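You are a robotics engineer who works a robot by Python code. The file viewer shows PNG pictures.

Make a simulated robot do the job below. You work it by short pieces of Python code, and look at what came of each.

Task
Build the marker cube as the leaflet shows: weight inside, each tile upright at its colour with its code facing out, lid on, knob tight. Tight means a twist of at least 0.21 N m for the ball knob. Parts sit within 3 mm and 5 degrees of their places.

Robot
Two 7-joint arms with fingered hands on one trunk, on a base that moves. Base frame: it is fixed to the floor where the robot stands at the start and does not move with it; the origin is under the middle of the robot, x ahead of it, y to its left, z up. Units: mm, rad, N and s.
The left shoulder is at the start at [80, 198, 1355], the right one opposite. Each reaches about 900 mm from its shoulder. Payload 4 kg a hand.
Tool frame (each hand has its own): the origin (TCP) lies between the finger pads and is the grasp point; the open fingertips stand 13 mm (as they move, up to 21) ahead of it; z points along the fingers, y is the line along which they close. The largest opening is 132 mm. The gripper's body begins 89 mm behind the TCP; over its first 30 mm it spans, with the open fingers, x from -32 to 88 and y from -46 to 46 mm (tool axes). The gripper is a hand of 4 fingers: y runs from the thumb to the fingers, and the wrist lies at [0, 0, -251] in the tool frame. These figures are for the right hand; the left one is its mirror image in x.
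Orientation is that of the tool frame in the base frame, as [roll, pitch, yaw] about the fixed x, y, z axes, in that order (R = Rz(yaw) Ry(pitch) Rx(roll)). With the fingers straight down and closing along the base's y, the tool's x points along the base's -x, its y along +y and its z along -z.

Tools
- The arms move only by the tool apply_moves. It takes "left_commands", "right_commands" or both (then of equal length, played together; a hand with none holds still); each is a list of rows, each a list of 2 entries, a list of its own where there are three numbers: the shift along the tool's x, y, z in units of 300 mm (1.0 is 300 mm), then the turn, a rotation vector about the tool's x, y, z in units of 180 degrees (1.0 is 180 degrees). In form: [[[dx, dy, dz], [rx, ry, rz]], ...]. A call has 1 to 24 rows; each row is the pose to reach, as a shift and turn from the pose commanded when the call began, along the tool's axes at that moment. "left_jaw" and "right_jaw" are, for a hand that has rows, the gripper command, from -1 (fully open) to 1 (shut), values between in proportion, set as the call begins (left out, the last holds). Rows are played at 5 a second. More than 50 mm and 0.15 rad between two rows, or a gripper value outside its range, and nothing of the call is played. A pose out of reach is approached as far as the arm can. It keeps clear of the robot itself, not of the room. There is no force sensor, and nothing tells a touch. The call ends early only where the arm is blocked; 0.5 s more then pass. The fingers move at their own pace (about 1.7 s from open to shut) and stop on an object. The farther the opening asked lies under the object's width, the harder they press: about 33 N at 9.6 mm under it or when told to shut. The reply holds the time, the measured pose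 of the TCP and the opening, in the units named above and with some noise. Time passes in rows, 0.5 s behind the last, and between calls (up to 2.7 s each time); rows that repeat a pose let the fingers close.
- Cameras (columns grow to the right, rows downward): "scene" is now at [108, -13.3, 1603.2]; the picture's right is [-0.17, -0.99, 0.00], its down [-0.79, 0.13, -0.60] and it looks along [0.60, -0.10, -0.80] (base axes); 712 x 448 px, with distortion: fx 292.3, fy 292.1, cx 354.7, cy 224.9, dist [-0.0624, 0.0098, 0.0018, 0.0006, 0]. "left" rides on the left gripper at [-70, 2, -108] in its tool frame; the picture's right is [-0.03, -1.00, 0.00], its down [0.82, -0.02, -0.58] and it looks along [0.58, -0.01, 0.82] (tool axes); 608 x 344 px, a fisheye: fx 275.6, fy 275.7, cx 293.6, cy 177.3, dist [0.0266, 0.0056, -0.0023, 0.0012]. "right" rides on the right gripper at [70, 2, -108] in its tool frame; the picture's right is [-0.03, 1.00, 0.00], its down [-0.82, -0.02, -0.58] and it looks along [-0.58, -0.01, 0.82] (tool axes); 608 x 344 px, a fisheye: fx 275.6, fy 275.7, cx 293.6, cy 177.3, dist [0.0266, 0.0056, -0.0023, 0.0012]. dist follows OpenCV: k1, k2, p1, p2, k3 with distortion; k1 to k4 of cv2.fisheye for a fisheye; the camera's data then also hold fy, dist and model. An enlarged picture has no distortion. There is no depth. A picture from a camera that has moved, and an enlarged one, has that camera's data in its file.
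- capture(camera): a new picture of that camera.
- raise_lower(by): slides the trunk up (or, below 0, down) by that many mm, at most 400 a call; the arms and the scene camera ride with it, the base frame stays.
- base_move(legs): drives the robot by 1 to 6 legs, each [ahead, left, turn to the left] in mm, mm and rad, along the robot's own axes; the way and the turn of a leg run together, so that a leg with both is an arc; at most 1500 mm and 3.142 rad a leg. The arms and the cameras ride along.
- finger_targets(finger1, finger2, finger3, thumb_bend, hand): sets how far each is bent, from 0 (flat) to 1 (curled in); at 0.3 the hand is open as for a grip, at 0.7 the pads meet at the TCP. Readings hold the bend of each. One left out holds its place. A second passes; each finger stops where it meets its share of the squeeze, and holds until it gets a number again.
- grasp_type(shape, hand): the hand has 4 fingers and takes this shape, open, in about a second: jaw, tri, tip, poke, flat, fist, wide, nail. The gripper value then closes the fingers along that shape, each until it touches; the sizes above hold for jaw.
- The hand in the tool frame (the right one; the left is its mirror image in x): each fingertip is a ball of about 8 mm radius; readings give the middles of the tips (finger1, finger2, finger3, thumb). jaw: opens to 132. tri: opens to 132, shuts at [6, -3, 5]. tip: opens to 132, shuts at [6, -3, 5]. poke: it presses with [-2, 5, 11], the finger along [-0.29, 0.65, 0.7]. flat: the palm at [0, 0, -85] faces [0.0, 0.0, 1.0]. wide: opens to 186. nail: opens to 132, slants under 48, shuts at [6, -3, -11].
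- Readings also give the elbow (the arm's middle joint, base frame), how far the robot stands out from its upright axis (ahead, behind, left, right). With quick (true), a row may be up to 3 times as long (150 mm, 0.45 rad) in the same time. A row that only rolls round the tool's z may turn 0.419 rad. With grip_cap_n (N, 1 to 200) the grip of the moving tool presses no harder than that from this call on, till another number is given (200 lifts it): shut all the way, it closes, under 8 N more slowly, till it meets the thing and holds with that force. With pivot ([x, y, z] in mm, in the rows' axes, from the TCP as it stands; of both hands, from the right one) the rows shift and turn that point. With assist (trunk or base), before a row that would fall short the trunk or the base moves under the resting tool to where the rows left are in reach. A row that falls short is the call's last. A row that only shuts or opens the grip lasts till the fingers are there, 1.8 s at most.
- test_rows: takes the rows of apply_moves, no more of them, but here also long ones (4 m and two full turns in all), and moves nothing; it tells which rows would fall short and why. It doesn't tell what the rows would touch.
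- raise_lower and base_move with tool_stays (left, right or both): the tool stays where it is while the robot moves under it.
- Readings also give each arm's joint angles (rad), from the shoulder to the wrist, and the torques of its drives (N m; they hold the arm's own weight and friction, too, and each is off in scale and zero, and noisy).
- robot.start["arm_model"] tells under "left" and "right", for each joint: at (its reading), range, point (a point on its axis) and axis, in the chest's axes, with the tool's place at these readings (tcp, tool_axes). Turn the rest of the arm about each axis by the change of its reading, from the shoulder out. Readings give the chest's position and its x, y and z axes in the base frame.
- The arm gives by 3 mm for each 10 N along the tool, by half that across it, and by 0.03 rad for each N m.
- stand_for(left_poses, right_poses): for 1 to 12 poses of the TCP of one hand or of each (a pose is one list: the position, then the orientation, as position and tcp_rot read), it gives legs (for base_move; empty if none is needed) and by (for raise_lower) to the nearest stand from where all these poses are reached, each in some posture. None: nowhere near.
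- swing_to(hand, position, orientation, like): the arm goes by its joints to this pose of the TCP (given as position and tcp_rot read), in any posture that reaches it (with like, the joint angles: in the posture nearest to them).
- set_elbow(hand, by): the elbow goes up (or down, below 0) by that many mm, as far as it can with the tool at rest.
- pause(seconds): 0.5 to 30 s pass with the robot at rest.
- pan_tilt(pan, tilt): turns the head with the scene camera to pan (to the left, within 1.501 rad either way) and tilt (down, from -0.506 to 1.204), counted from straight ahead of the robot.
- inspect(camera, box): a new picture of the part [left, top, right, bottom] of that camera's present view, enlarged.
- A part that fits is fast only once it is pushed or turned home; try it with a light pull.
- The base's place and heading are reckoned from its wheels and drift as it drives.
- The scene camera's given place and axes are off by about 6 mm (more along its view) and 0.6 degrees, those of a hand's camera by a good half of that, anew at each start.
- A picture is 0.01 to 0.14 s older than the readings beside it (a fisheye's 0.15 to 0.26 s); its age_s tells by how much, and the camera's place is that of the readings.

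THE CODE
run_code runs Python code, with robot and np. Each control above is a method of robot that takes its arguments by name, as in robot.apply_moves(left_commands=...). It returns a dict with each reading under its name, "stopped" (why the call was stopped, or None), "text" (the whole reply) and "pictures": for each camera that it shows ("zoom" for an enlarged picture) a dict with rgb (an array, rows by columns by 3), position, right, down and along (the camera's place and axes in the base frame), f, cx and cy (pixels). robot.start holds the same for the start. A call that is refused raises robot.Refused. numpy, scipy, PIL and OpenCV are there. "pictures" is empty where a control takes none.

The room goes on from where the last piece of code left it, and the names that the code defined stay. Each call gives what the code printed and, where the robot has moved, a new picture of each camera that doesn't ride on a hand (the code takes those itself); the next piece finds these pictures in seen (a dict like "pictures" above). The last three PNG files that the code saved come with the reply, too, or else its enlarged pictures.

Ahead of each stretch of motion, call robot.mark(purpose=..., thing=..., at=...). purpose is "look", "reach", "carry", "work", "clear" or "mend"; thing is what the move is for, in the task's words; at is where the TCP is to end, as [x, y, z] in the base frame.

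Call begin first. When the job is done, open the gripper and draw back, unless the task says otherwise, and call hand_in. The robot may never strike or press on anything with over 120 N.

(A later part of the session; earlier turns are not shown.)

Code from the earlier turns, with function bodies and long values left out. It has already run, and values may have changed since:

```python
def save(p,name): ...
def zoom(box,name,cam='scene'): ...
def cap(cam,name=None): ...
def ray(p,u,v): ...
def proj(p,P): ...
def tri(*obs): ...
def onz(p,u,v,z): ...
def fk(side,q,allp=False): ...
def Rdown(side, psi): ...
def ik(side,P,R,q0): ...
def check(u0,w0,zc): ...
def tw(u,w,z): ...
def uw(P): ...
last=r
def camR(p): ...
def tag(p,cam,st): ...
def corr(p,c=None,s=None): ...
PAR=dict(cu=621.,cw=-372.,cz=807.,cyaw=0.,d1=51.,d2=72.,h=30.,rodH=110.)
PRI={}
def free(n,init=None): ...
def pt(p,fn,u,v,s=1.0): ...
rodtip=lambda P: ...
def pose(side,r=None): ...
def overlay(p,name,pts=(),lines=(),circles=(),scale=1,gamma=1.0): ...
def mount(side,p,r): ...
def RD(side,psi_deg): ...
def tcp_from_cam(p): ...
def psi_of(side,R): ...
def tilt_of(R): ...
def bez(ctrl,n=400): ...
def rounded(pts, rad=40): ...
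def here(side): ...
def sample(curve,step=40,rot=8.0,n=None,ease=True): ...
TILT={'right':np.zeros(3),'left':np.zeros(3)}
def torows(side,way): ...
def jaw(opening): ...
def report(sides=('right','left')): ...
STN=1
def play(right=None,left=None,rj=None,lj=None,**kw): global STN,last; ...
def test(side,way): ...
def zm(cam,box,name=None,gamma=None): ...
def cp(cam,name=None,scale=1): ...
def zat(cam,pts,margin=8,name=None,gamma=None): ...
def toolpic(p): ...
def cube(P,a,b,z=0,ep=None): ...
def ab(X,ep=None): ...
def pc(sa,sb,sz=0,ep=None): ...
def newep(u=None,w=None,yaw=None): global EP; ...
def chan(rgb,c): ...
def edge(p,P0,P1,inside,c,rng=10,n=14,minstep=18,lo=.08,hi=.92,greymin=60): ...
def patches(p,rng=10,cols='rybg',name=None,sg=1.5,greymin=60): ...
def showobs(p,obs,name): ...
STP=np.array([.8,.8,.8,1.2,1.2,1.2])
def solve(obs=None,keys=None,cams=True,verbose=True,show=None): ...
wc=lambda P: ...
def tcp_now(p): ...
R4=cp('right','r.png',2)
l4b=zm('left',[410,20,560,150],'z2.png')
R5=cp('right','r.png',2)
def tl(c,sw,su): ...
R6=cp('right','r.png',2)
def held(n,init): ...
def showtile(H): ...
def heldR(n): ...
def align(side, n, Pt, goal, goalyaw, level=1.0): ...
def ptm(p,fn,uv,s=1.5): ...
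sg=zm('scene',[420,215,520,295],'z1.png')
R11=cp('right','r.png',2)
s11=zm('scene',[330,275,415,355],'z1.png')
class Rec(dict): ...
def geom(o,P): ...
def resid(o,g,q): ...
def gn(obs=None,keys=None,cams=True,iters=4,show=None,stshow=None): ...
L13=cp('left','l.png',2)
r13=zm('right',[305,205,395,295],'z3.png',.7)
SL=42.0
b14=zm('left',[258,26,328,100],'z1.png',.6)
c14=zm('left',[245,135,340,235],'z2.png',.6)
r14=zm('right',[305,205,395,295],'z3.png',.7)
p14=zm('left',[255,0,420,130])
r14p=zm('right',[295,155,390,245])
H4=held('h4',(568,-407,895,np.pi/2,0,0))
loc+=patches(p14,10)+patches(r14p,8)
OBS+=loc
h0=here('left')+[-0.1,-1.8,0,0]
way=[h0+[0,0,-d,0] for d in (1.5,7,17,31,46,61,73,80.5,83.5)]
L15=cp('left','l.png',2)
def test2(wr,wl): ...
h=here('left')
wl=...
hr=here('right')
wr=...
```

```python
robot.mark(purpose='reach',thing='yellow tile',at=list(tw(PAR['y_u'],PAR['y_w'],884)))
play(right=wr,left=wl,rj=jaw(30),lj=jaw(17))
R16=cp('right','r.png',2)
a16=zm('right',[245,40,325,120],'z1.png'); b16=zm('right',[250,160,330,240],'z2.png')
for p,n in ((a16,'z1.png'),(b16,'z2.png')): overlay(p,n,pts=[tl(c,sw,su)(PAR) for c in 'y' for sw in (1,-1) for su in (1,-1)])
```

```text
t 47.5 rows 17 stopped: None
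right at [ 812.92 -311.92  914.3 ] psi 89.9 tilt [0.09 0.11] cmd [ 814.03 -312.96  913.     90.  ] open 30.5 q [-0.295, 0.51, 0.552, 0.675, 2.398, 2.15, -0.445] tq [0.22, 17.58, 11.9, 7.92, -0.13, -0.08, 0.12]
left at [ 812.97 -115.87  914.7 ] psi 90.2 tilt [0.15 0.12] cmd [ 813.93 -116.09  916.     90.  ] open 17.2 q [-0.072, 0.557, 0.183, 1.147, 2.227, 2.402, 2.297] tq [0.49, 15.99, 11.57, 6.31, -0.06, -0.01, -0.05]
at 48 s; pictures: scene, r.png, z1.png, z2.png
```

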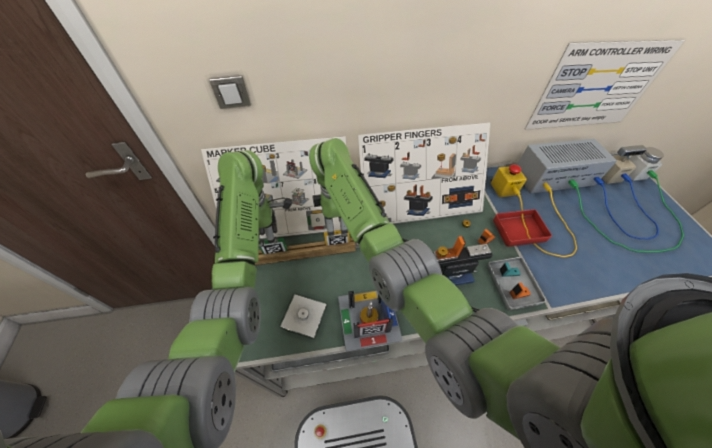

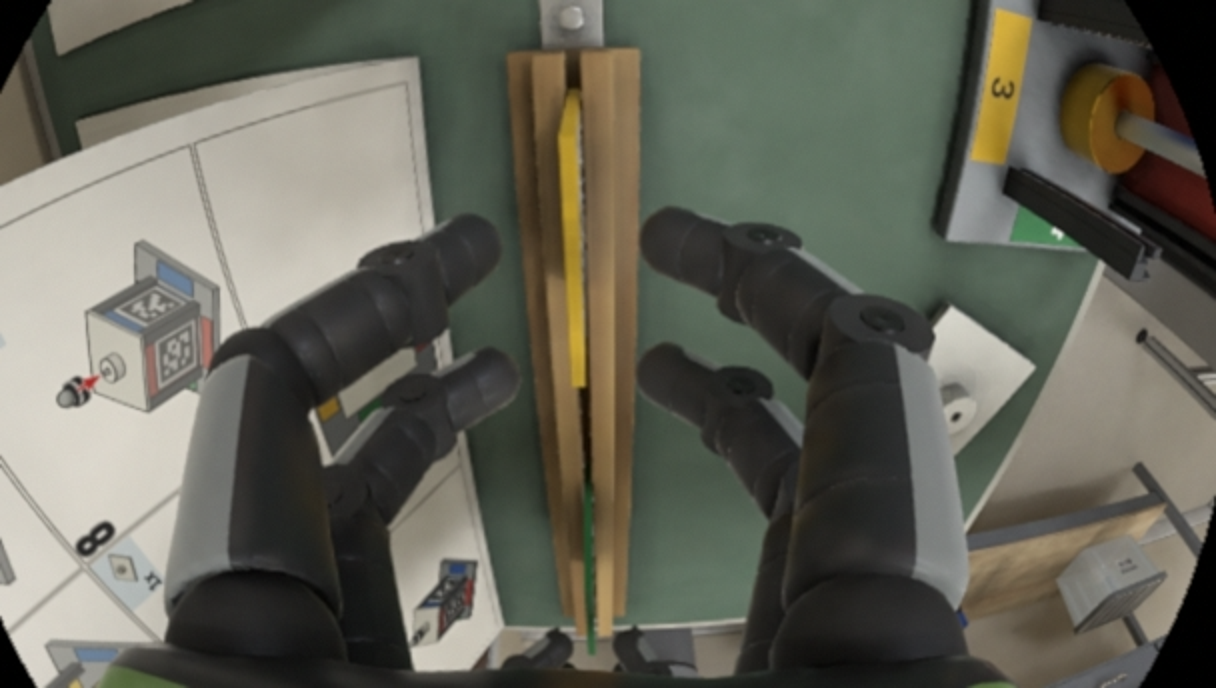

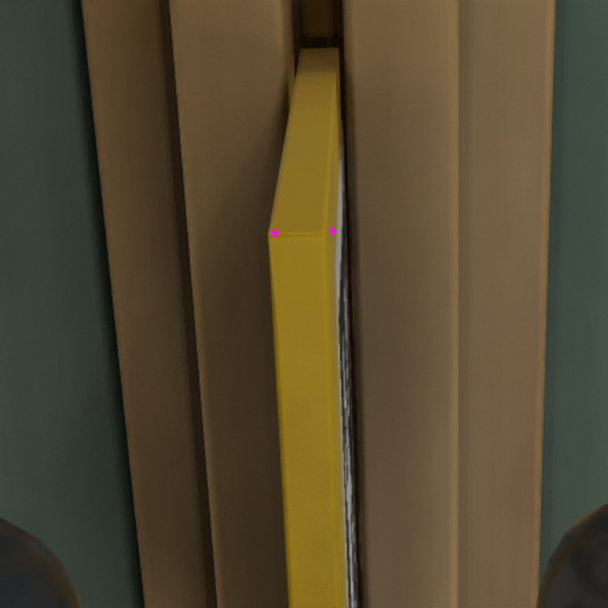

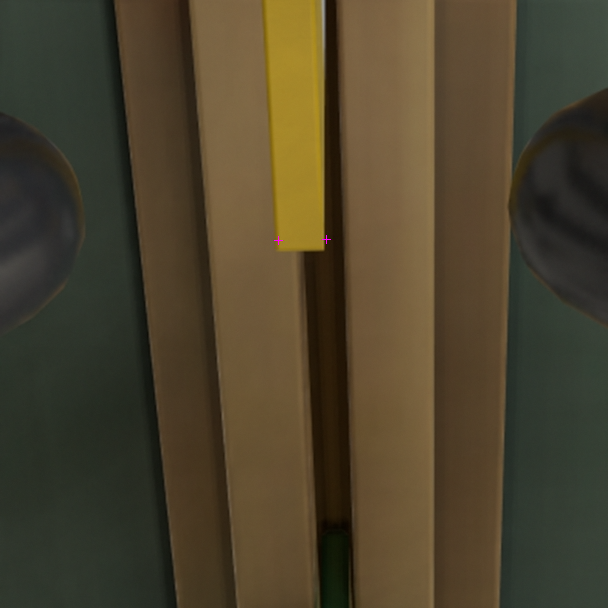

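```python
loc=[ptm(a16,tl('y',-1,1),(270,235),2),ptm(a16,tl('y',-1,-1),(327,233),2),ptm(b16,tl('y',1,1),(277,251),2),ptm(b16,tl('y',1,-1),(324,250),2)]
g16=zm('right',[465,0,560,135]); s16=zm('scene',[330,275,415,355],'z1.png')
loc+=patches(g16,12,cols='yg')+patches(s16,6,cols='rg')
OBS+=loc; gn(stshow=[STN],show=['cz','tz','y_u','y_w','cu2','cw2','cyaw2'])
Pt,Rt=tcp_now(a16)
d=np.array([PAR['y_u'],PAR['y_w'],PAR['tz']-4.5])-uw(Pt); print(d)
tgt=here('right')+np.r_[d,0]
robot.mark(purpose='reach',thing='yellow tile',at=list(tw(*tgt[:3])))
play(right=sample(np.linspace(here('right'),tgt,50),step=20))
play(right=[here('right')],rj=1.0)
print(last['right_fingertips'])
R17=cp('right','r.png',2)
h=here('right')
tgt=np.r_[uw(cube(PAR,SL,0,PAR['postH']+9+77))-[0,1,1],-90+np.degrees(PAR['cyaw2'])]; print(tgt)
k=np.arange(1,25); ss=lambda x:(lambda t:t*t*(3-2*t))(np.clip(x,0,1))
zz=np.interp(k,[0,1,2,3,4,5,20,24],[h[2],h[2]+22,h[2]+55,h[2]+85,h[2]+102,h[2]+108,tgt[2]+10,tgt[2]])
f=ss((k-2)/20); ps=np.maximum(90-np.clip(k-2,0,None)*8.4,tgt[3])
way=np.c_[h[0]+(tgt[0]-h[0])*f,h[1]+(tgt[1]-h[1])*f,zz,ps]; print(way); test('right',way)
```

```text
cz=811.59(0.95), cu2=568.97(0.26), cw2=-364.87(0.24), cyaw2=0.0016(0.0011), tz=889.86(0.97), y_u=814.03(0.34), y_w=-311.97(0.35)
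left [ 0.37 -0.25 -3.01 -2.93  0.42  1.4 ] +- [0.28 0.57 0.81 0.74 0.96 1.04]
right [3.09 1.54 1.59 0.69 0.78 4.02] +- [0.29 0.57 0.78 0.71 0.83 0.99]
scene [-3.88  4.6   1.03 -8.32 -6.27  1.61] +- [1.22 1.25 1.   1.39 1.49 1.23]
('right', 19) rms 0.14 max 0.54 [-0.07  0.22 -1.63  0.48 -1.09 -0.63]
('scene', 19) rms 0.07 max 0.19 [-0.11 -0.01 -0.01 -0.01  0.18 -0.06]
[  0.52  -0.29 -28.79]
t 48.5 rows 3 stopped: None
right at [ 814.01 -312.46  886.  ] psi 89.9 tilt [-0.03  0.06] cmd [ 814.55 -313.25  884.21   90.  ] open 30.5 q [-0.293, 0.529, 0.471, 0.67, 2.454, 2.051, -0.389] tq [0.18, 17.15, 12.39, 8.38, -0.13, -0.02, 0.14]
t 50.6 rows 1 stopped: None
right at [ 813.72 -312.38  886.1 ] psi 89.9 tilt [0.09 0.11] cmd [ 814.55 -313.25  884.21   90.  ] open 1.3 q [-0.293, 0.529, 0.471, 0.672, 2.454, 2.051, -0.389] tq [0.34, 17.98, 12.35, 8.08, -0.18, -0.08, 0.12]
[[18.1, 5.3, 4.5], [-17.4, 6.2, 4.7], [-17.3, -6.6, 5.1], [18.8, -6.9, 4.0]]
[ 610.97 -365.8   980.9   -89.91]
[[ 814.55 -313.25  906.21   90.  ]
 [ 814.55 -313.25  939.21   90.  ]
 [ 813.08 -313.63  969.21   81.6 ]
 [ 808.85 -314.72  986.21   73.2 ]
 [ 802.19 -316.44  992.21   64.8 ]
 [ 793.38 -318.71  992.12   56.4 ]
 [ 782.74 -321.46  992.03   48.  ]
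 [ 770.58 -324.6   991.94   39.6 ]
 [ 757.19 -328.06  991.86   31.2 ]
 [ 742.89 -331.75  991.77   22.8 ]
 [ 727.98 -335.6   991.68   14.4 ]
 [ 712.76 -339.53  991.6     6.  ]
 [ 697.54 -343.45  991.51   -2.4 ]
 [ 682.63 -347.3   991.42  -10.8 ]
 [ 668.33 -351.    991.34  -19.2 ]
 [ 654.94 -354.45  991.25  -27.6 ]
 [ 642.78 -357.59  991.16  -36.  ]
 [ 632.14 -360.34  991.08  -44.4 ]
 [ 623.34 -362.61  990.99  -52.8 ]
 [ 616.67 -364.33  990.9   -61.2 ]
 [ 612.44 -365.42  988.4   -69.6 ]
 [ 610.97 -365.8   985.9   -78.  ]
 [ 610.97 -365.8   983.4   -86.4 ]
 [ 610.97 -365.8   980.9   -89.91]]
every row is in reach
right fingertips at the last pose, as now bent (base frame): [[690.0, -151.0, 977.0], [702.0, -185.0, 977.0], [689.0, -189.0, 977.0], [678.0, -154.0, 978.0]]
at 51 s; pictures: scene, z1.png, r.png
```

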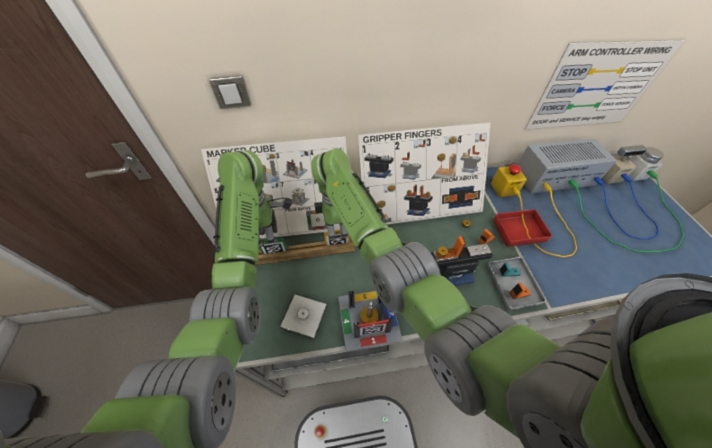

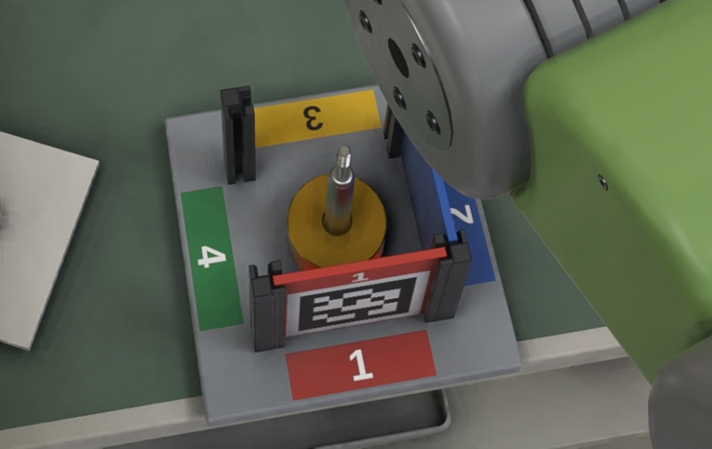

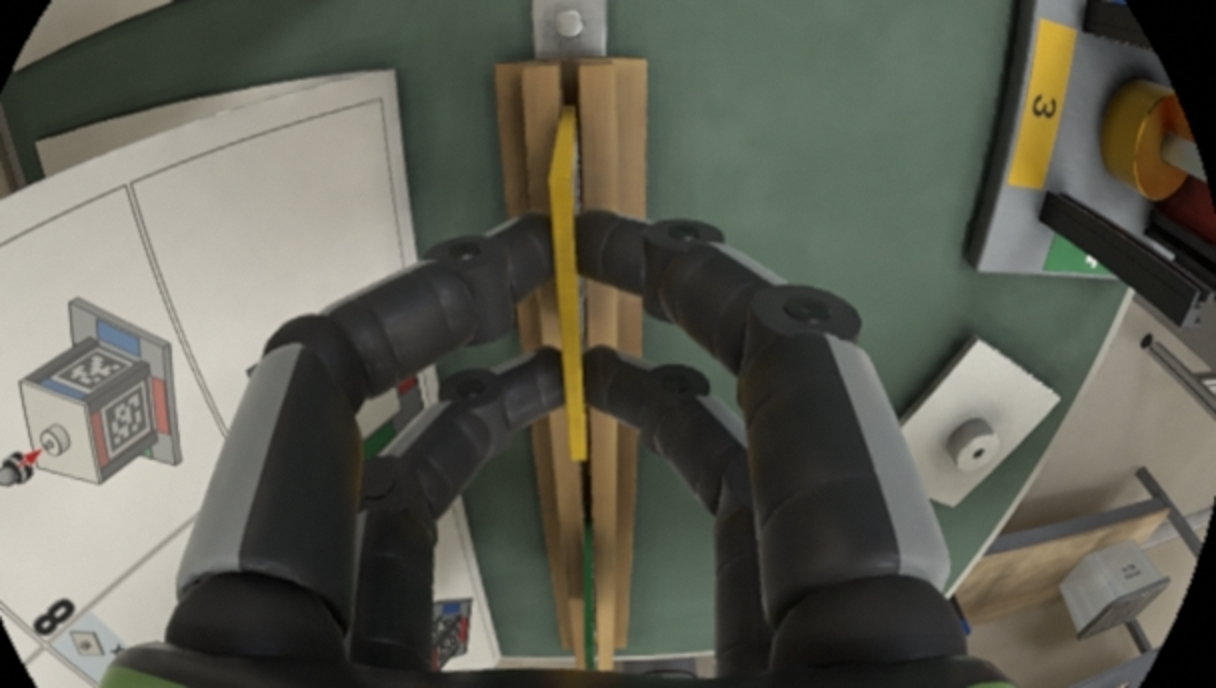

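```python
robot.mark(purpose='carry',thing='yellow tile',at=list(cube(PAR,SL,0,77)))
play(right=way)
print(last['right_fingertips'])
R18=cp('right','r.png',2)
b18=zm('right',[250,22,320,96],'z1.png',.6); c18=zm('right',[245,135,340,235],'z2.png',.6)
p18=zm('right',[160,0,330,125]); s18=zm('scene',[335,270,420,355])
```

```text
t 55.8 rows 24 stopped: None
right at [ 609.63 -364.99  981.4 ] psi -90.0 tilt [ 0.09 -0.11] cmd [ 610.97 -365.8   980.9   -89.91] open 1.3 q [-0.328, -0.586, 1.422, 1.208, 1.909, 2.789, 2.244] tq [-0.09, 6.94, 11.23, 7.93, -0.14, -0.04, 0.13]
[[18.1, 5.3, 4.5], [-17.4, 6.2, 4.7], [-17.7, -7.0, 4.9], [18.8, -6.9, 4.0]]
at 56 s; pictures: scene, r.png, z1.png, z2.png
```

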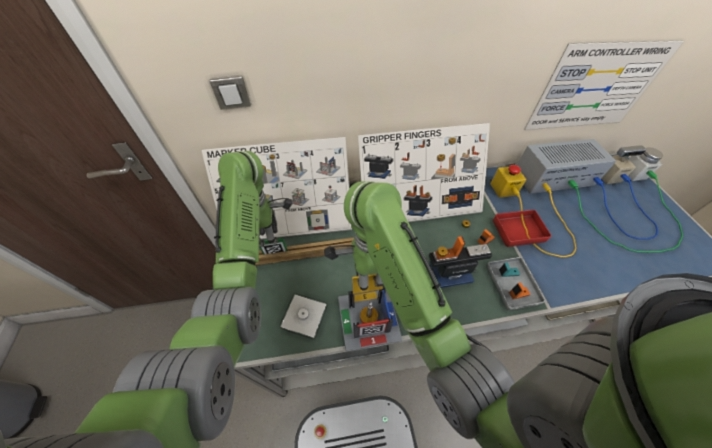

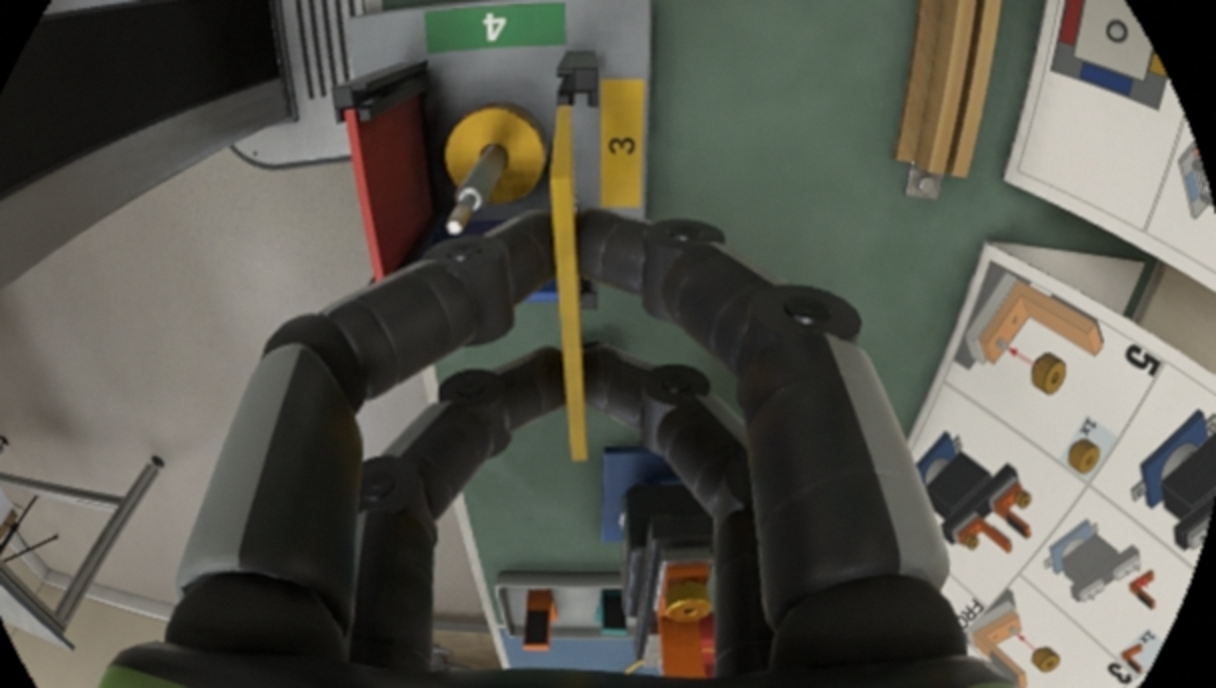

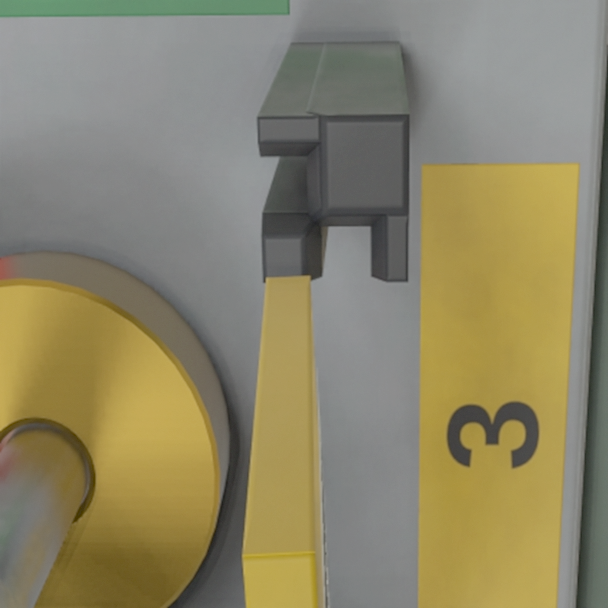

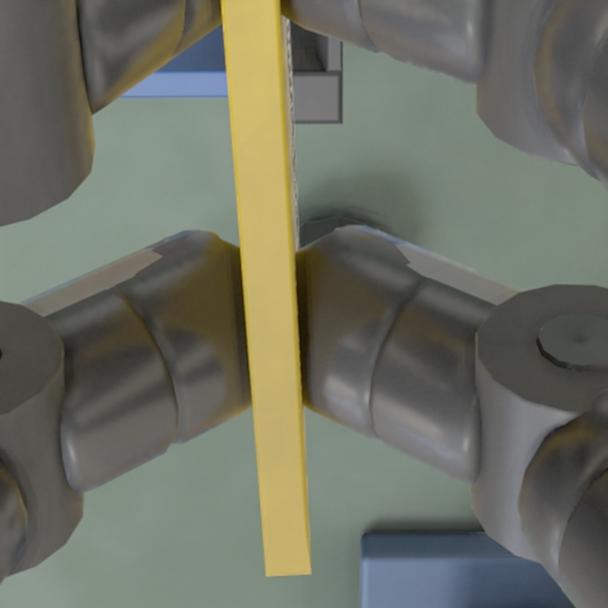

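```python
s18b=zm('scene',[345,275,395,310],'z1.png',.8)
```

```text
at 56 s; pictures: z1.png
```

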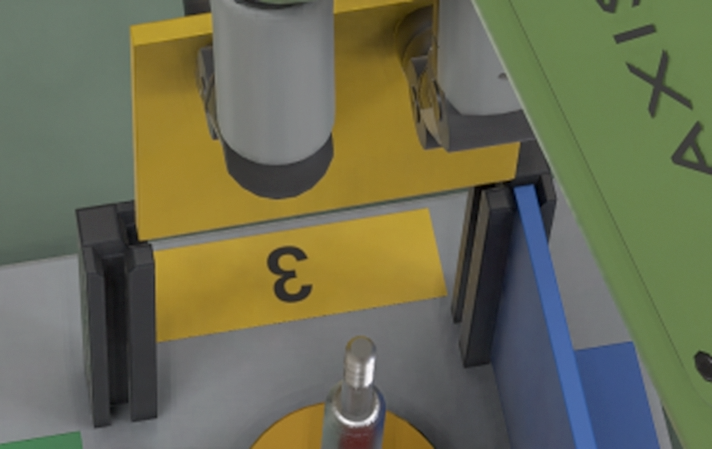

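```python
H5=held('h5',(607,-366,904,0,0,0))
loc=[ptm(p,H5(*a),uv,2 if p is s18b else 1.5) for p,a,uv in ((b18,(-1,1,0),(266,277)),(b18,(1,1,0),(310,276)),(b18,(-1,1,1),(244,555)),(b18,(1,1,1),(316,552)),(c18,(-1,-1,1),(265,576)),(c18,(1,-1,1),(311,574)),
  (s18b,(-1,1,0),(139,241)),(s18b,(-1,-1,0),(515,180)),(s18b,(-1,1,1),(132,46)),(s18b,(1,1,1),(131,26)))]
loc+=[ptm(p,pc(a,b,'postH'),uv,2) for p,a,b,uv in ((b18,'po','po',(409,115)),(b18,'pi','po',(258,118)),(b18,'po','pi',(408,281)),(c18,'po','-po',(342,122)),(s18b,'po','po',(76,209)))]
loc+=[ptm(s18b,pc(0,0,'rodH'),(360,346),3)]+patches(p18,10)+patches(s18,6,cols='rgy')
OBS+=loc
gn(stshow=[STN],show=['cz','TH','postH','rodH','po','pi','cu2','cw2','cyaw2']+H5.keys); showtile(H5)
Pt,Rt=tcp_now(b18); print('tcp',ab(Pt),psi_of('right',Rt),tilt_of(Rt))
tgt=align('right','h5',Pt,cube(PAR,SL,0,PAR['postH']+0.5),PAR['cyaw2']); print(here('right'),tgt,np.degrees(TILT['right']))
```

```text
cz=811.46(0.95), rodH=110.65(0.27), po=47.84(0.05), pi=34.01(0.05), postH=84.39(0.17), cu2=568.96(0.24), cw2=-364.90(0.23), cyaw2=0.0004(0.0011), TH=82.34(0.22), h5_u=606.26(0.27), h5_w=-366.59(0.26), h5_z=905.37(1.01), h5_yaw=0.0186(0.0020), h5_lean=1.56(0.09), h5_roll=-0.08(0.09)
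left [ 0.45 -0.29 -3.01 -2.63 -0.17  1.96] +- [0.28 0.57 0.81 0.74 0.95 1.03]
right [3.02 1.65 1.65 1.12 1.24 2.78] +- [0.27 0.56 0.78 0.66 0.81 0.96]
scene [-3.83  4.06  1.07 -8.98 -6.05  2.43] +- [1.02 1.08 0.98 1.17 1.3  1.15]
('right', 22) rms 0.96 max 4.06 [-0.33 -0.37  0.37 -0.72  1.53  8.3 ]
('scene', 22) rms 0.28 max 2.11 [ 0.04 -0.17  0.29  0.11  0.3  -0.25]
bottom - [ 37.99 -39.68  93.97]
bottom + [36.6  36.27 93.86]
top - [ 40.23 -39.51 176.28]
top + [ 38.84  36.43 176.16]
tcp [ 39.46  -0.3  171.02] -89.4438968104423 [ 0.11 -0.19]
[ 610.97 -365.8   980.9   -89.91] [ 613.59 -364.25  971.91  -90.96] [-1.56  0.11  0.  ]
at 56 s; pictures: none, as the robot has not moved
```

```python
OBS=[o for o in OBS if not (o[1]['cam']=='right' and o[1]['st']==22)]
STN+=1
b19=zm('right',[250,22,320,96],'z1.png',.6); c19=zm('right',[245,135,340,235],'z2.png',.6); p19=zm('right',[160,0,330,125])
print(b19['position'],b18['position'],b19['age_s'],psi_of('right',tcp_from_cam(b19)[1]),psi_of('right',tcp_from_cam(b18)[1]))
```

```text
[ 670.  -102.1 1089.9] [ 670.  -102.1 1089.9] 0.19 -89.92003714467066 -89.92003714467066
at 56 s; pictures: z1.png, z2.png
```

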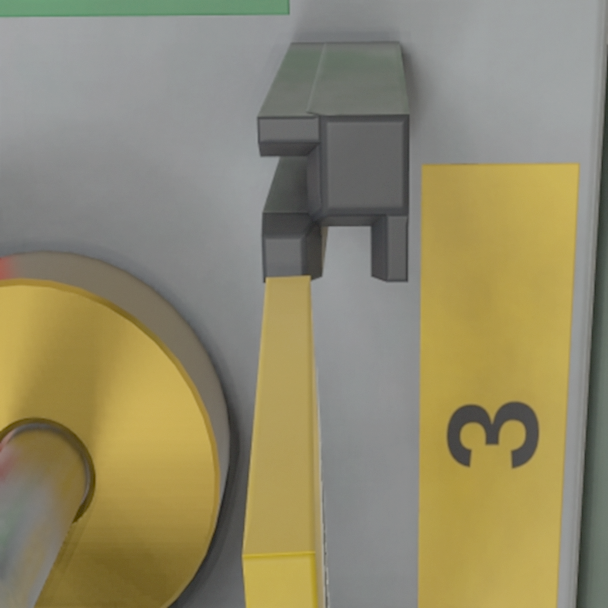

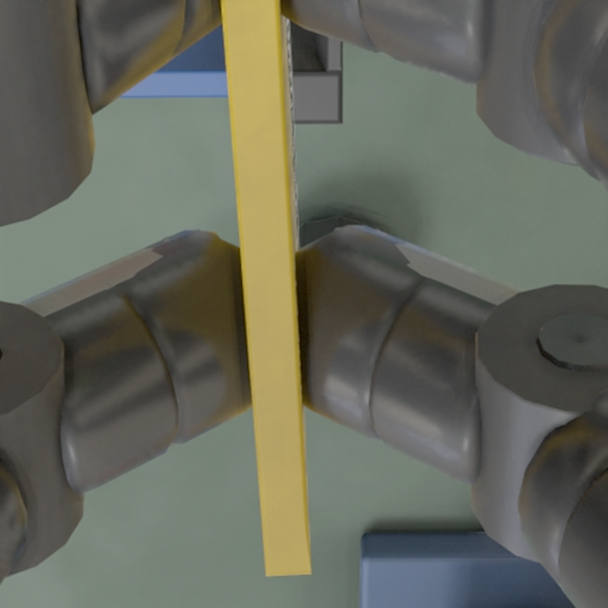

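```python
gn(stshow=[],show=['cu2','cw2','cyaw2'],obs=[o for o in OBS if o[1] is not s18b])
OBS=[o for o in OBS if o[1] is not s18b]
locr=[o for o in loc if o[1]['cam']=='right']; locs=[o for o in loc if o[1]['cam']=='scene']
STP0=STP.copy(); STP=np.array([1.5,1.5,1.5,2,2,15.])
gn(locr,H5.keys,cams=False); showtile(H5); STP=STP0
Pt,Rt=tcp_now(b18); print('tcp in picture',ab(Pt),psi_of('right',Rt),tilt_of(Rt))
dps=np.radians(-89.95-psi_of('right',Rt)); PAR['h5_yaw']+=dps; showtile(H5)
keep={k:PAR[k] for k in H5.keys}
PRI['h5_z']=(PAR['h5_z'],.3); gn(locs,H5.keys,cams=False); showtile(H5); PAR.update(keep)
tgt=align('right','h5',Pt,cube(PAR,SL,0,PAR['postH']+0.5),PAR['cyaw2']); print(here('right'),tgt,np.degrees(TILT['right']))
```

```text
cu2=568.97(0.26), cw2=-364.87(0.24), cyaw2=0.0016(0.0011)
left [ 0.37 -0.25 -3.01 -2.93  0.42  1.4 ] +- [0.28 0.57 0.81 0.74 0.96 1.04]
right [3.09 1.54 1.59 0.69 0.78 4.02] +- [0.29 0.57 0.78 0.71 0.83 0.99]
scene [-3.9   4.59  1.02 -8.36 -6.23  1.62] +- [1.21 1.24 0.98 1.37 1.47 1.21]
h5_u=606.80(0.15), h5_w=-366.52(0.15), h5_z=905.89(0.37), h5_yaw=0.0322(0.0019), h5_lean=1.64(0.10), h5_roll=0.02(0.09)
('right', 22) rms 0.19 max 0.81 [-0.39 -0.73  1.03  1.27  4.18 22.54]
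bottom - [ 38.99 -39.67  94.29]
bottom + [36.66 36.26 94.32]
top - [ 41.34 -39.64 176.54]
top + [ 39.02  36.3  176.58]
tcp in picture [ 39.29  -0.71 171.55] -88.62833136829649 [ 0.   -0.04]
bottom - [ 38.11 -39.69  94.29]
bottom + [37.54 36.28 94.32]
top - [ 40.46 -39.71 176.54]
top + [ 39.89  36.26 176.58]
h5_u=605.75(0.35), h5_w=-365.92(0.31), h5_z=905.89(0.30), h5_yaw=0.0057(0.0081), h5_lean=1.18(0.35), h5_roll=0.11(0.25)
('scene', 22) rms 0.13 max 0.67 [-0.08  0.04  0.06 -0.13  0.1  -0.  ]
bottom - [ 36.94 -39.09  94.23]
bottom + [36.62 36.88 94.37]
top - [ 38.63 -39.24 176.5 ]
top + [ 38.32  36.74 176.64]
[ 610.97 -365.8   980.9   -89.91] [ 612.94 -364.07  971.42  -90.34] [-1.64 -0.01 -0.  ]
at 56 s; pictures: none, as the robot has not moved
```

```python
tgt=tgt+[0.4,-0.2,0,0]
robot.mark(purpose='carry',thing='yellow tile',at=list(cube(PAR,SL,0,77)))
play(right=[tgt+[0,0,5,0],tgt+[0,0,1,0],tgt])
b20=zm('right',[250,22,320,96],'z1.png',.6); c20=zm('right',[245,135,340,235],'z2.png',.6); p20=zm('right',[160,0,330,125])
s20b=zm('scene',[345,275,395,310],'z3.png',.8); s20=zm('scene',[335,270,420,355])
```

```text
t 56.6 rows 3 stopped: None
right at [ 612.3  -363.09  973.4 ] psi -90.5 tilt [1.58 0.1 ] cmd [ 613.34 -364.27  971.42  -90.34] open 1.3 q [-0.333, -0.574, 1.347, 1.267, 1.988, 2.695, 2.339] tq [0.1, 6.67, 11.37, 7.82, -0.09, 0.08, 0.1]
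at 57 s; pictures: scene, z1.png, z2.png, z3.png
```

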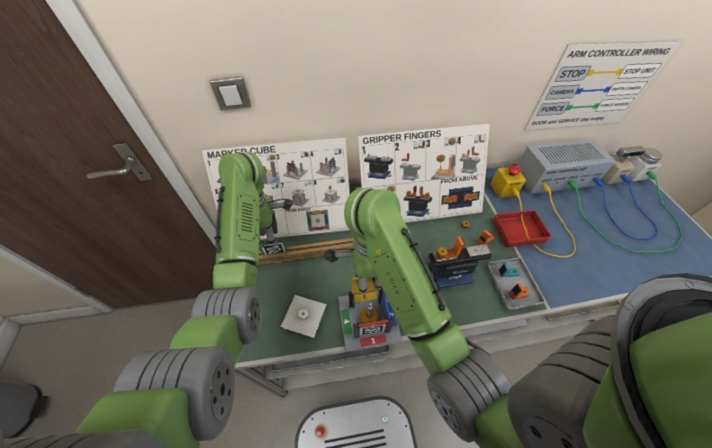

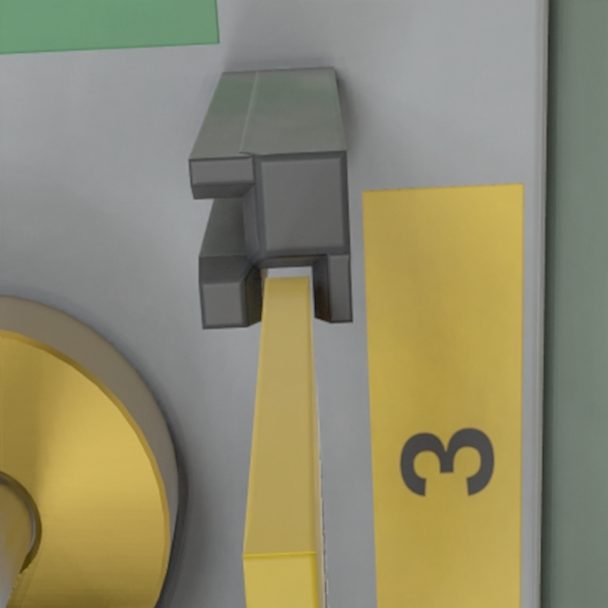

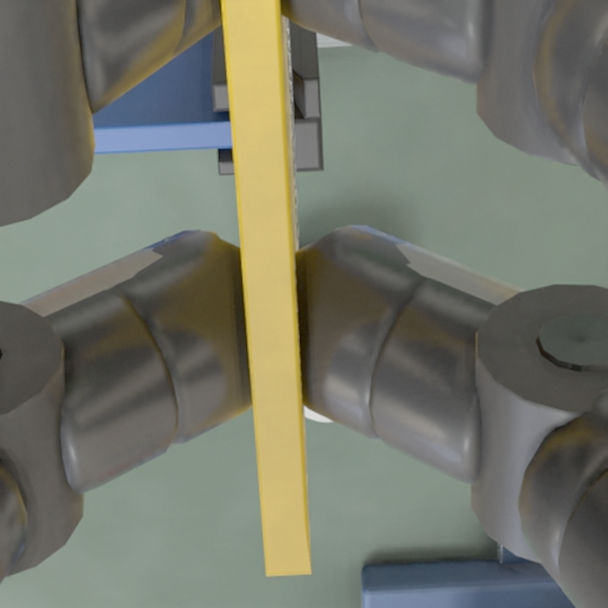

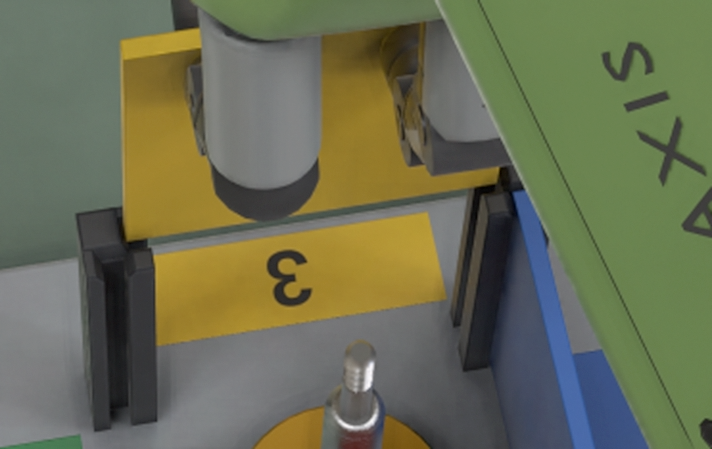

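```python
H6=held('h6',(611,-365,896,0,0,0))
loc=[ptm(p,H6(*a),uv,2 if p is s20b else 1.5) for p,a,uv in ((b20,(-1,1,0),(266,277)),(b20,(1,1,0),(310,276)),(b20,(-1,1,1),(244,555)),(b20,(1,1,1),(316,552)),(c20,(-1,-1,1),(265,576)),(c20,(1,-1,1),(311,574)),
  (s20b,(-1,1,0),(126,243)),(s20b,(-1,-1,0),(497,183)),(s20b,(-1,1,1),(123,61)),(s20b,(1,1,1),(121,41)))]
loc+=[ptm(p,pc(a,b,'postH'),uv,2) for p,a,b,uv in ((b20,'po','po',(346,151)),(b20,'pi','po',(190,160)),(b20,'po','pi',(353,321)),(b20,'pi','pi',(203,329)),(c20,'po','-po',(324,170)),(c20,'pi','-po',(220,175)),(s20b,'po','po',(76,214)))]
loc+=patches(p20,14)+patches(s20,6,cols='rgy')
gn(loc,H6.keys,cams=False); showtile(H6); OBS+=loc
off=ab(H6(0,0,0)(PAR))-[SL,0,0]; print(off)
```

```text
h6_u=611.13(0.12), h6_w=-364.61(0.12), h6_z=895.95(0.29), h6_yaw=0.0022(0.0016), h6_lean=-0.09(0.09), h6_roll=0.19(0.08)
('right', 24) rms 0.99 max 3.79 [-1.93 -0.44  1.22  0.9  -0.9   1.88]
('scene', 24) rms 0.21 max 0.97 [ 0.23 -0.07  0.51  0.11  0.56 -0.42]
bottom - [ 42.19 -37.8   84.23]
bottom + [42.13 38.18 84.49]
top - [ 42.06 -38.07 166.52]
top + [ 42.01  37.9  166.78]
[ 0.16  0.19 84.36]
at 57 s; pictures: none, as the robot has not moved
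```

```python
OBS=[o for o in OBS if o[1]['st']!=24]
h0=here('right')+[-0.1,-0.1,0,0]
way=[h0+[0,0,-d,0] for d in (2.5,8,18,32,47,62,74,81.5,84.6)]
robot.mark(purpose='carry',thing='yellow tile',at=list(tw(*way[-1][:3])))
play(right=way)
R21=cp('right','r.png',2); s21=zm('scene',[335,270,420,355],'z1.png')
```

```text
t 58.7 rows 9 stopped: None
right at [ 612.29 -365.18  891.8 ] psi -90.5 tilt [1.64 0.1 ] cmd [ 613.24 -364.37  886.82  -90.34] open 1.5 q [-0.33, -0.463, 0.981, 1.384, 2.232, 2.386, 2.581] tq [0.38, 4.17, 7.42, 6.19, -0.28, -0.16, 0.12]
at 59 s; pictures: scene, r.png, z1.png
```

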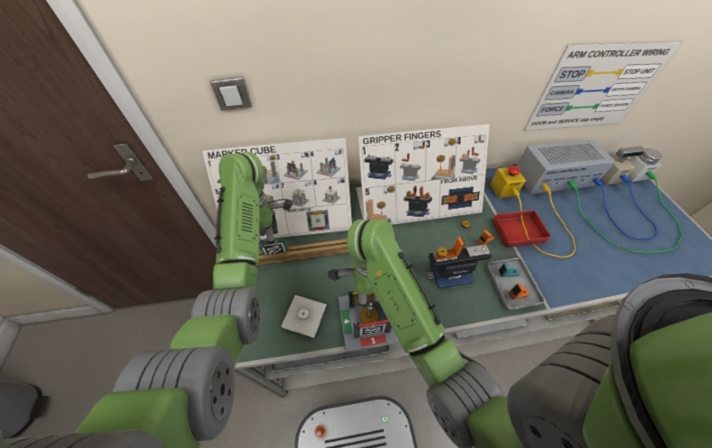

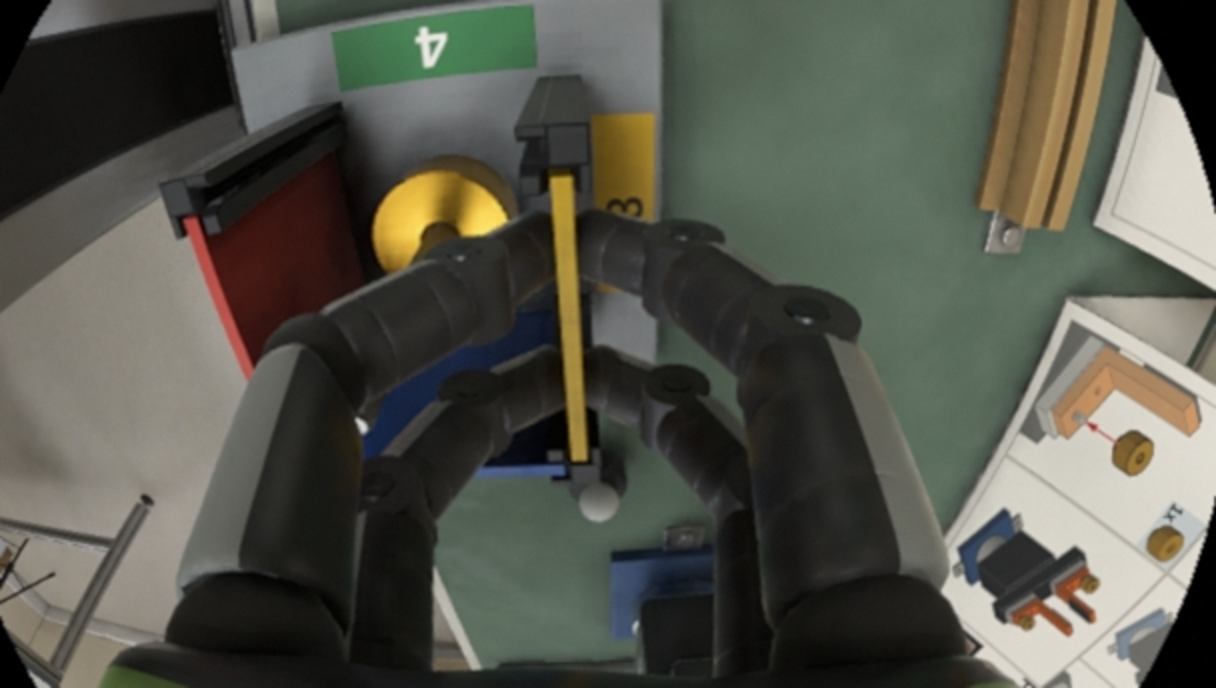

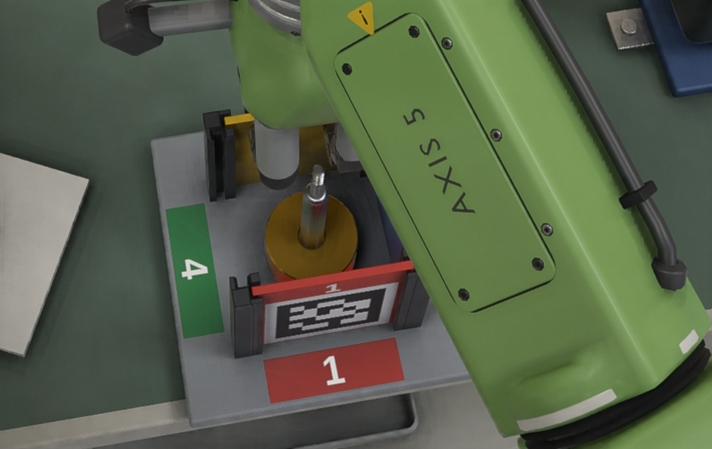

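```python
X,e=tri((corr(s11),586,88),(corr(L13),201.7,123.7),(corr(R4),156.7,138.2),(corr(l4b),511,274),(corr(R21),299,250.5)); print('ball',uw(X),e); BALL=uw(X)
X,e=tri((corr(L13),471.7,124.5),(corr(R4),460.2,121.7),(corr(r13),135,446),(corr(R5),526,187.2),(corr(R6),504.7,130.2),(corr(L15),522,164.2),(corr(R17),489,226.7)); print('lid hole',uw(X),e); LID=uw(X)
for uv in ((931,137),(1016,222),(929,328),(838,263)): print(uw(onz(corr(L13),uv[0]/2-.25,uv[1]/2-.25,805)))
for nm,o in (('rail near top corner',((corr(sg),136,262),(corr(R11),604/2,236/2))),('rail far top corner',((corr(sg),120,212),(corr(R11),519/2,236/2)))):
    X,e=tri(*o); print(nm,uw(X),e)
a21=zm('left',[260,40,330,110],'z1.png'); b21=zm('left',[255,160,335,240],'z2.png')
for p,n in ((a21,'z1.png'),(b21,'z2.png')): overlay(p,n,pts=[tl(c,sw,su)(PAR) for c in 'g' for sw in (1,-1) for su in (1,-1)])
k21=zm('scene',[398,280,430,306],'z3.png',.6)
```

```text
ball [ 617.12 -505.12  826.16] [0.91, 0.82, 0.54, 0.97, 0.09]
lid hole [ 604.49 -190.79  824.08] [0.77, 0.59, 0.62, 0.26, 0.27, 2.26, 1.54]
[ 541.3  -209.36  805.  ]
[ 584.93 -121.28  805.  ]
[ 671.48 -164.79  805.  ]
[ 627.6  -251.87  805.  ]
rail near top corner [ 653.2  -553.3   907.91] [3.95, 3.95]
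rail far top corner [ 688.89 -554.82  902.06] [0.15, 0.15]
at 59 s; pictures: z1.png, z2.png, z3.png
```

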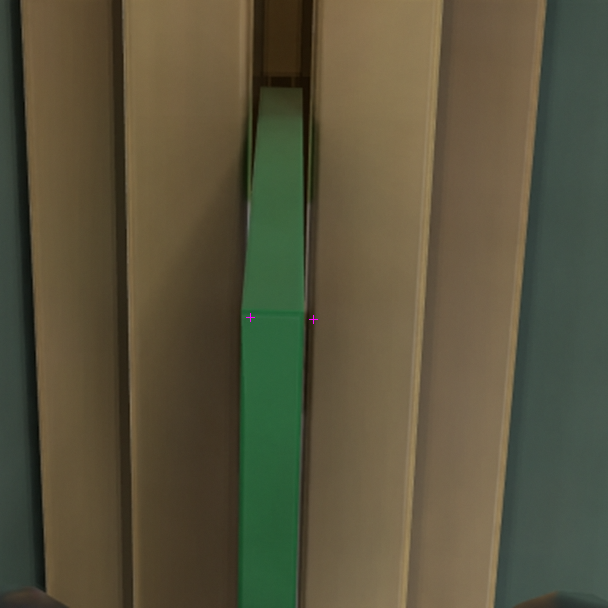

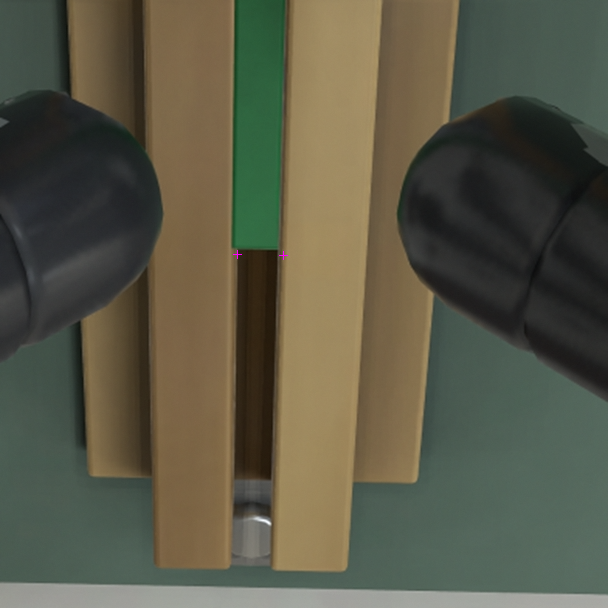

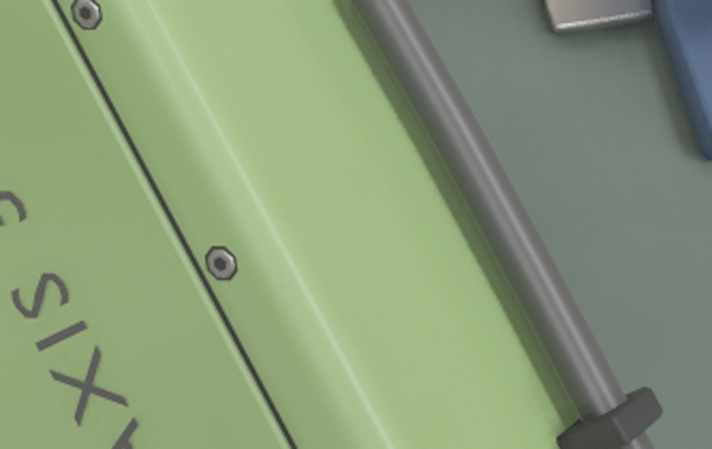

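```python
loc=[ptm(a21,tl('g',-1,1),(242,311),2),ptm(a21,tl('g',-1,-1),(305,312),2),ptm(b21,tl('g',1,1),(233,249),2),ptm(b21,tl('g',1,-1),(279,249),2)]
OBS+=loc; gn(stshow=[STN],show=['cz','tz','g_u','g_w','cu2','cw2','cyaw2'])
Pt,Rt=tcp_now(a21)
d=np.array([PAR['g_u'],PAR['g_w'],PAR['tz']-5.0])-uw(Pt); print(d)
hl=here('left'); tl_=hl+np.r_[d,0]
h=here('right'); TILT['right']=np.zeros(3)
k=np.arange(1,25)
zz=np.interp(k,[0,1,2,3,4,5,6,13,17,21,23,24],[h[2],h[2]+1,h[2]+18,h[2]+52,955,965,968,965,940,905,893,890])
f=ss((k-3)/15); ps=np.minimum(h[3]+np.clip(k-3,0,None)*8.3,82)
wr=np.c_[h[0]+(BALL[0]-h[0])*f,h[1]+(BALL[1]-h[1])*f,zz,ps]
wl=[hl]*21+list(sample(np.linspace(hl,tl_,50),step=20,n=3))
print(wr); test2(wr,wl)
```

```text
cz=811.57(0.95), cu2=568.98(0.25), cw2=-364.89(0.24), cyaw2=0.0014(0.0011), tz=889.81(0.96), g_u=814.22(0.36), g_w=-116.20(0.36)
left [ 0.43 -0.23 -3.03 -2.9   0.24  1.57] +- [0.27 0.57 0.8  0.74 0.95 1.03]
right [3.08 1.53 1.6  0.73 0.74 4.15] +- [0.29 0.56 0.78 0.71 0.83 0.97]
scene [-3.95  4.57  1.06 -8.38 -6.1   1.75] +- [1.21 1.24 0.98 1.37 1.47 1.2 ]
('left', 25) rms 0.28 max 0.43 [-0.44  0.12  0.32  0.12  0.17 -0.4 ]
[  1.72   0.46 -31.79]
[[ 613.24 -364.37  887.82  -90.34]
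 [ 613.24 -364.37  904.82  -90.34]
 [ 613.24 -364.37  938.82  -90.34]
 [ 613.29 -366.17  955.    -82.04]
 [ 613.43 -371.21  965.    -73.74]
 [ 613.64 -379.01  968.    -65.44]
 [ 613.92 -389.06  967.57  -57.14]
 [ 614.24 -400.86  967.14  -48.84]
 [ 614.6  -413.92  966.71  -40.54]
 [ 614.99 -427.72  966.29  -32.24]
 [ 615.37 -441.77  965.86  -23.94]
 [ 615.75 -455.58  965.43  -15.64]
 [ 616.11 -468.63  965.     -7.34]
 [ 616.44 -480.43  958.75    0.96]
 [ 616.72 -490.48  952.5     9.26]
 [ 616.93 -498.28  946.25   17.56]
 [ 617.07 -503.32  940.     25.86]
 [ 617.12 -505.12  931.25   34.16]
 [ 617.12 -505.12  922.5    42.46]
 [ 617.12 -505.12  913.75   50.76]
 [ 617.12 -505.12  905.     59.06]
 [ 617.12 -505.12  899.     67.36]
 [ 617.12 -505.12  893.     75.66]
 [ 617.12 -505.12  890.     82.  ]]
every row is in reach
left fingertips at the last pose, as now bent (base frame): [[834.0, 118.0, 879.0], [823.0, 152.0, 879.0], [791.0, 142.0, 879.0], [803.0, 107.0, 879.0]]
right fingertips at the last pose, as now bent (base frame): [[735.0, -320.0, 886.0], [729.0, -284.0, 887.0], [742.0, -282.0, 887.0], [748.0, -319.0, 887.0]]
at 59 s; pictures: scene
```

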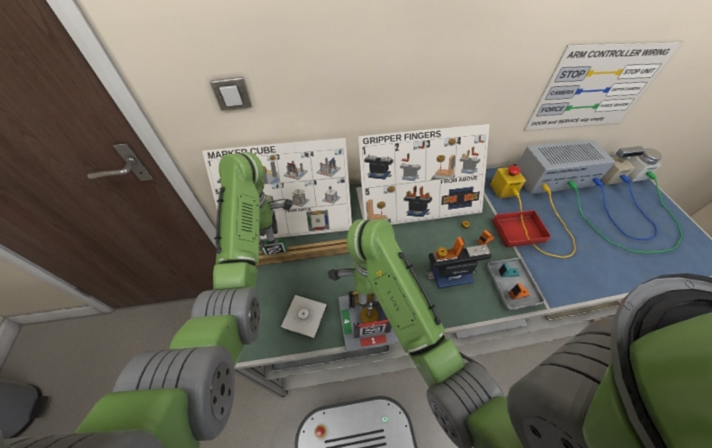

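```python
robot.mark(purpose='reach',thing='green tile',at=list(tw(*tl_[:3])))
play(right=wr,left=wl,rj=jaw(17))
play(left=[here('left')],lj=1.0)
print(last['left_fingertips'])
L22=cp('left','l.png',2); R22=cp('right','r.png',2)
s22=zm('scene',[335,275,415,355],'z1.png')
```

```text
t 63.9 rows 24 stopped: None
right at [ 616.61 -505.87  890.1 ] psi 82.3 tilt [-0.22 -0.09] cmd [ 617.12 -505.12  890.     82.  ] open 19.1 q [0.091, -0.735, 1.473, 1.004, 2.382, 2.168, -0.707] tq [0.23, 5.72, 11.01, 7.91, -0.16, 0.05, 0.16]
left at [ 815.57 -116.25  884.3 ] psi 90.2 tilt [0.09 0.11] cmd [ 815.66 -115.63  884.21   90.  ] open 17.2 q [-0.068, 0.651, -0.026, 1.176, 2.327, 2.257, 2.395] tq [0.35, 15.72, 11.01, 6.25, 0.02, -0.03, 0.01]
t 65.2 rows 1 stopped: None
left at [ 815.57 -116.25  883.8 ] psi 89.9 tilt [0.15 0.11] cmd [ 815.66 -115.63  884.21   90.  ] open 0.0 q [-0.068, 0.649, -0.026, 1.176, 2.328, 2.255, 2.395] tq [0.11, 16.71, 11.5, 6.69, -0.09, -0.06, -0.04]
[[-17.7, 8.4, 3.7], [18.1, 7.9, 5.2], [17.9, -5.4, 3.9], [-19.7, -5.4, 3.6]]
at 65 s; pictures: scene, l.png, r.png, z1.png
```

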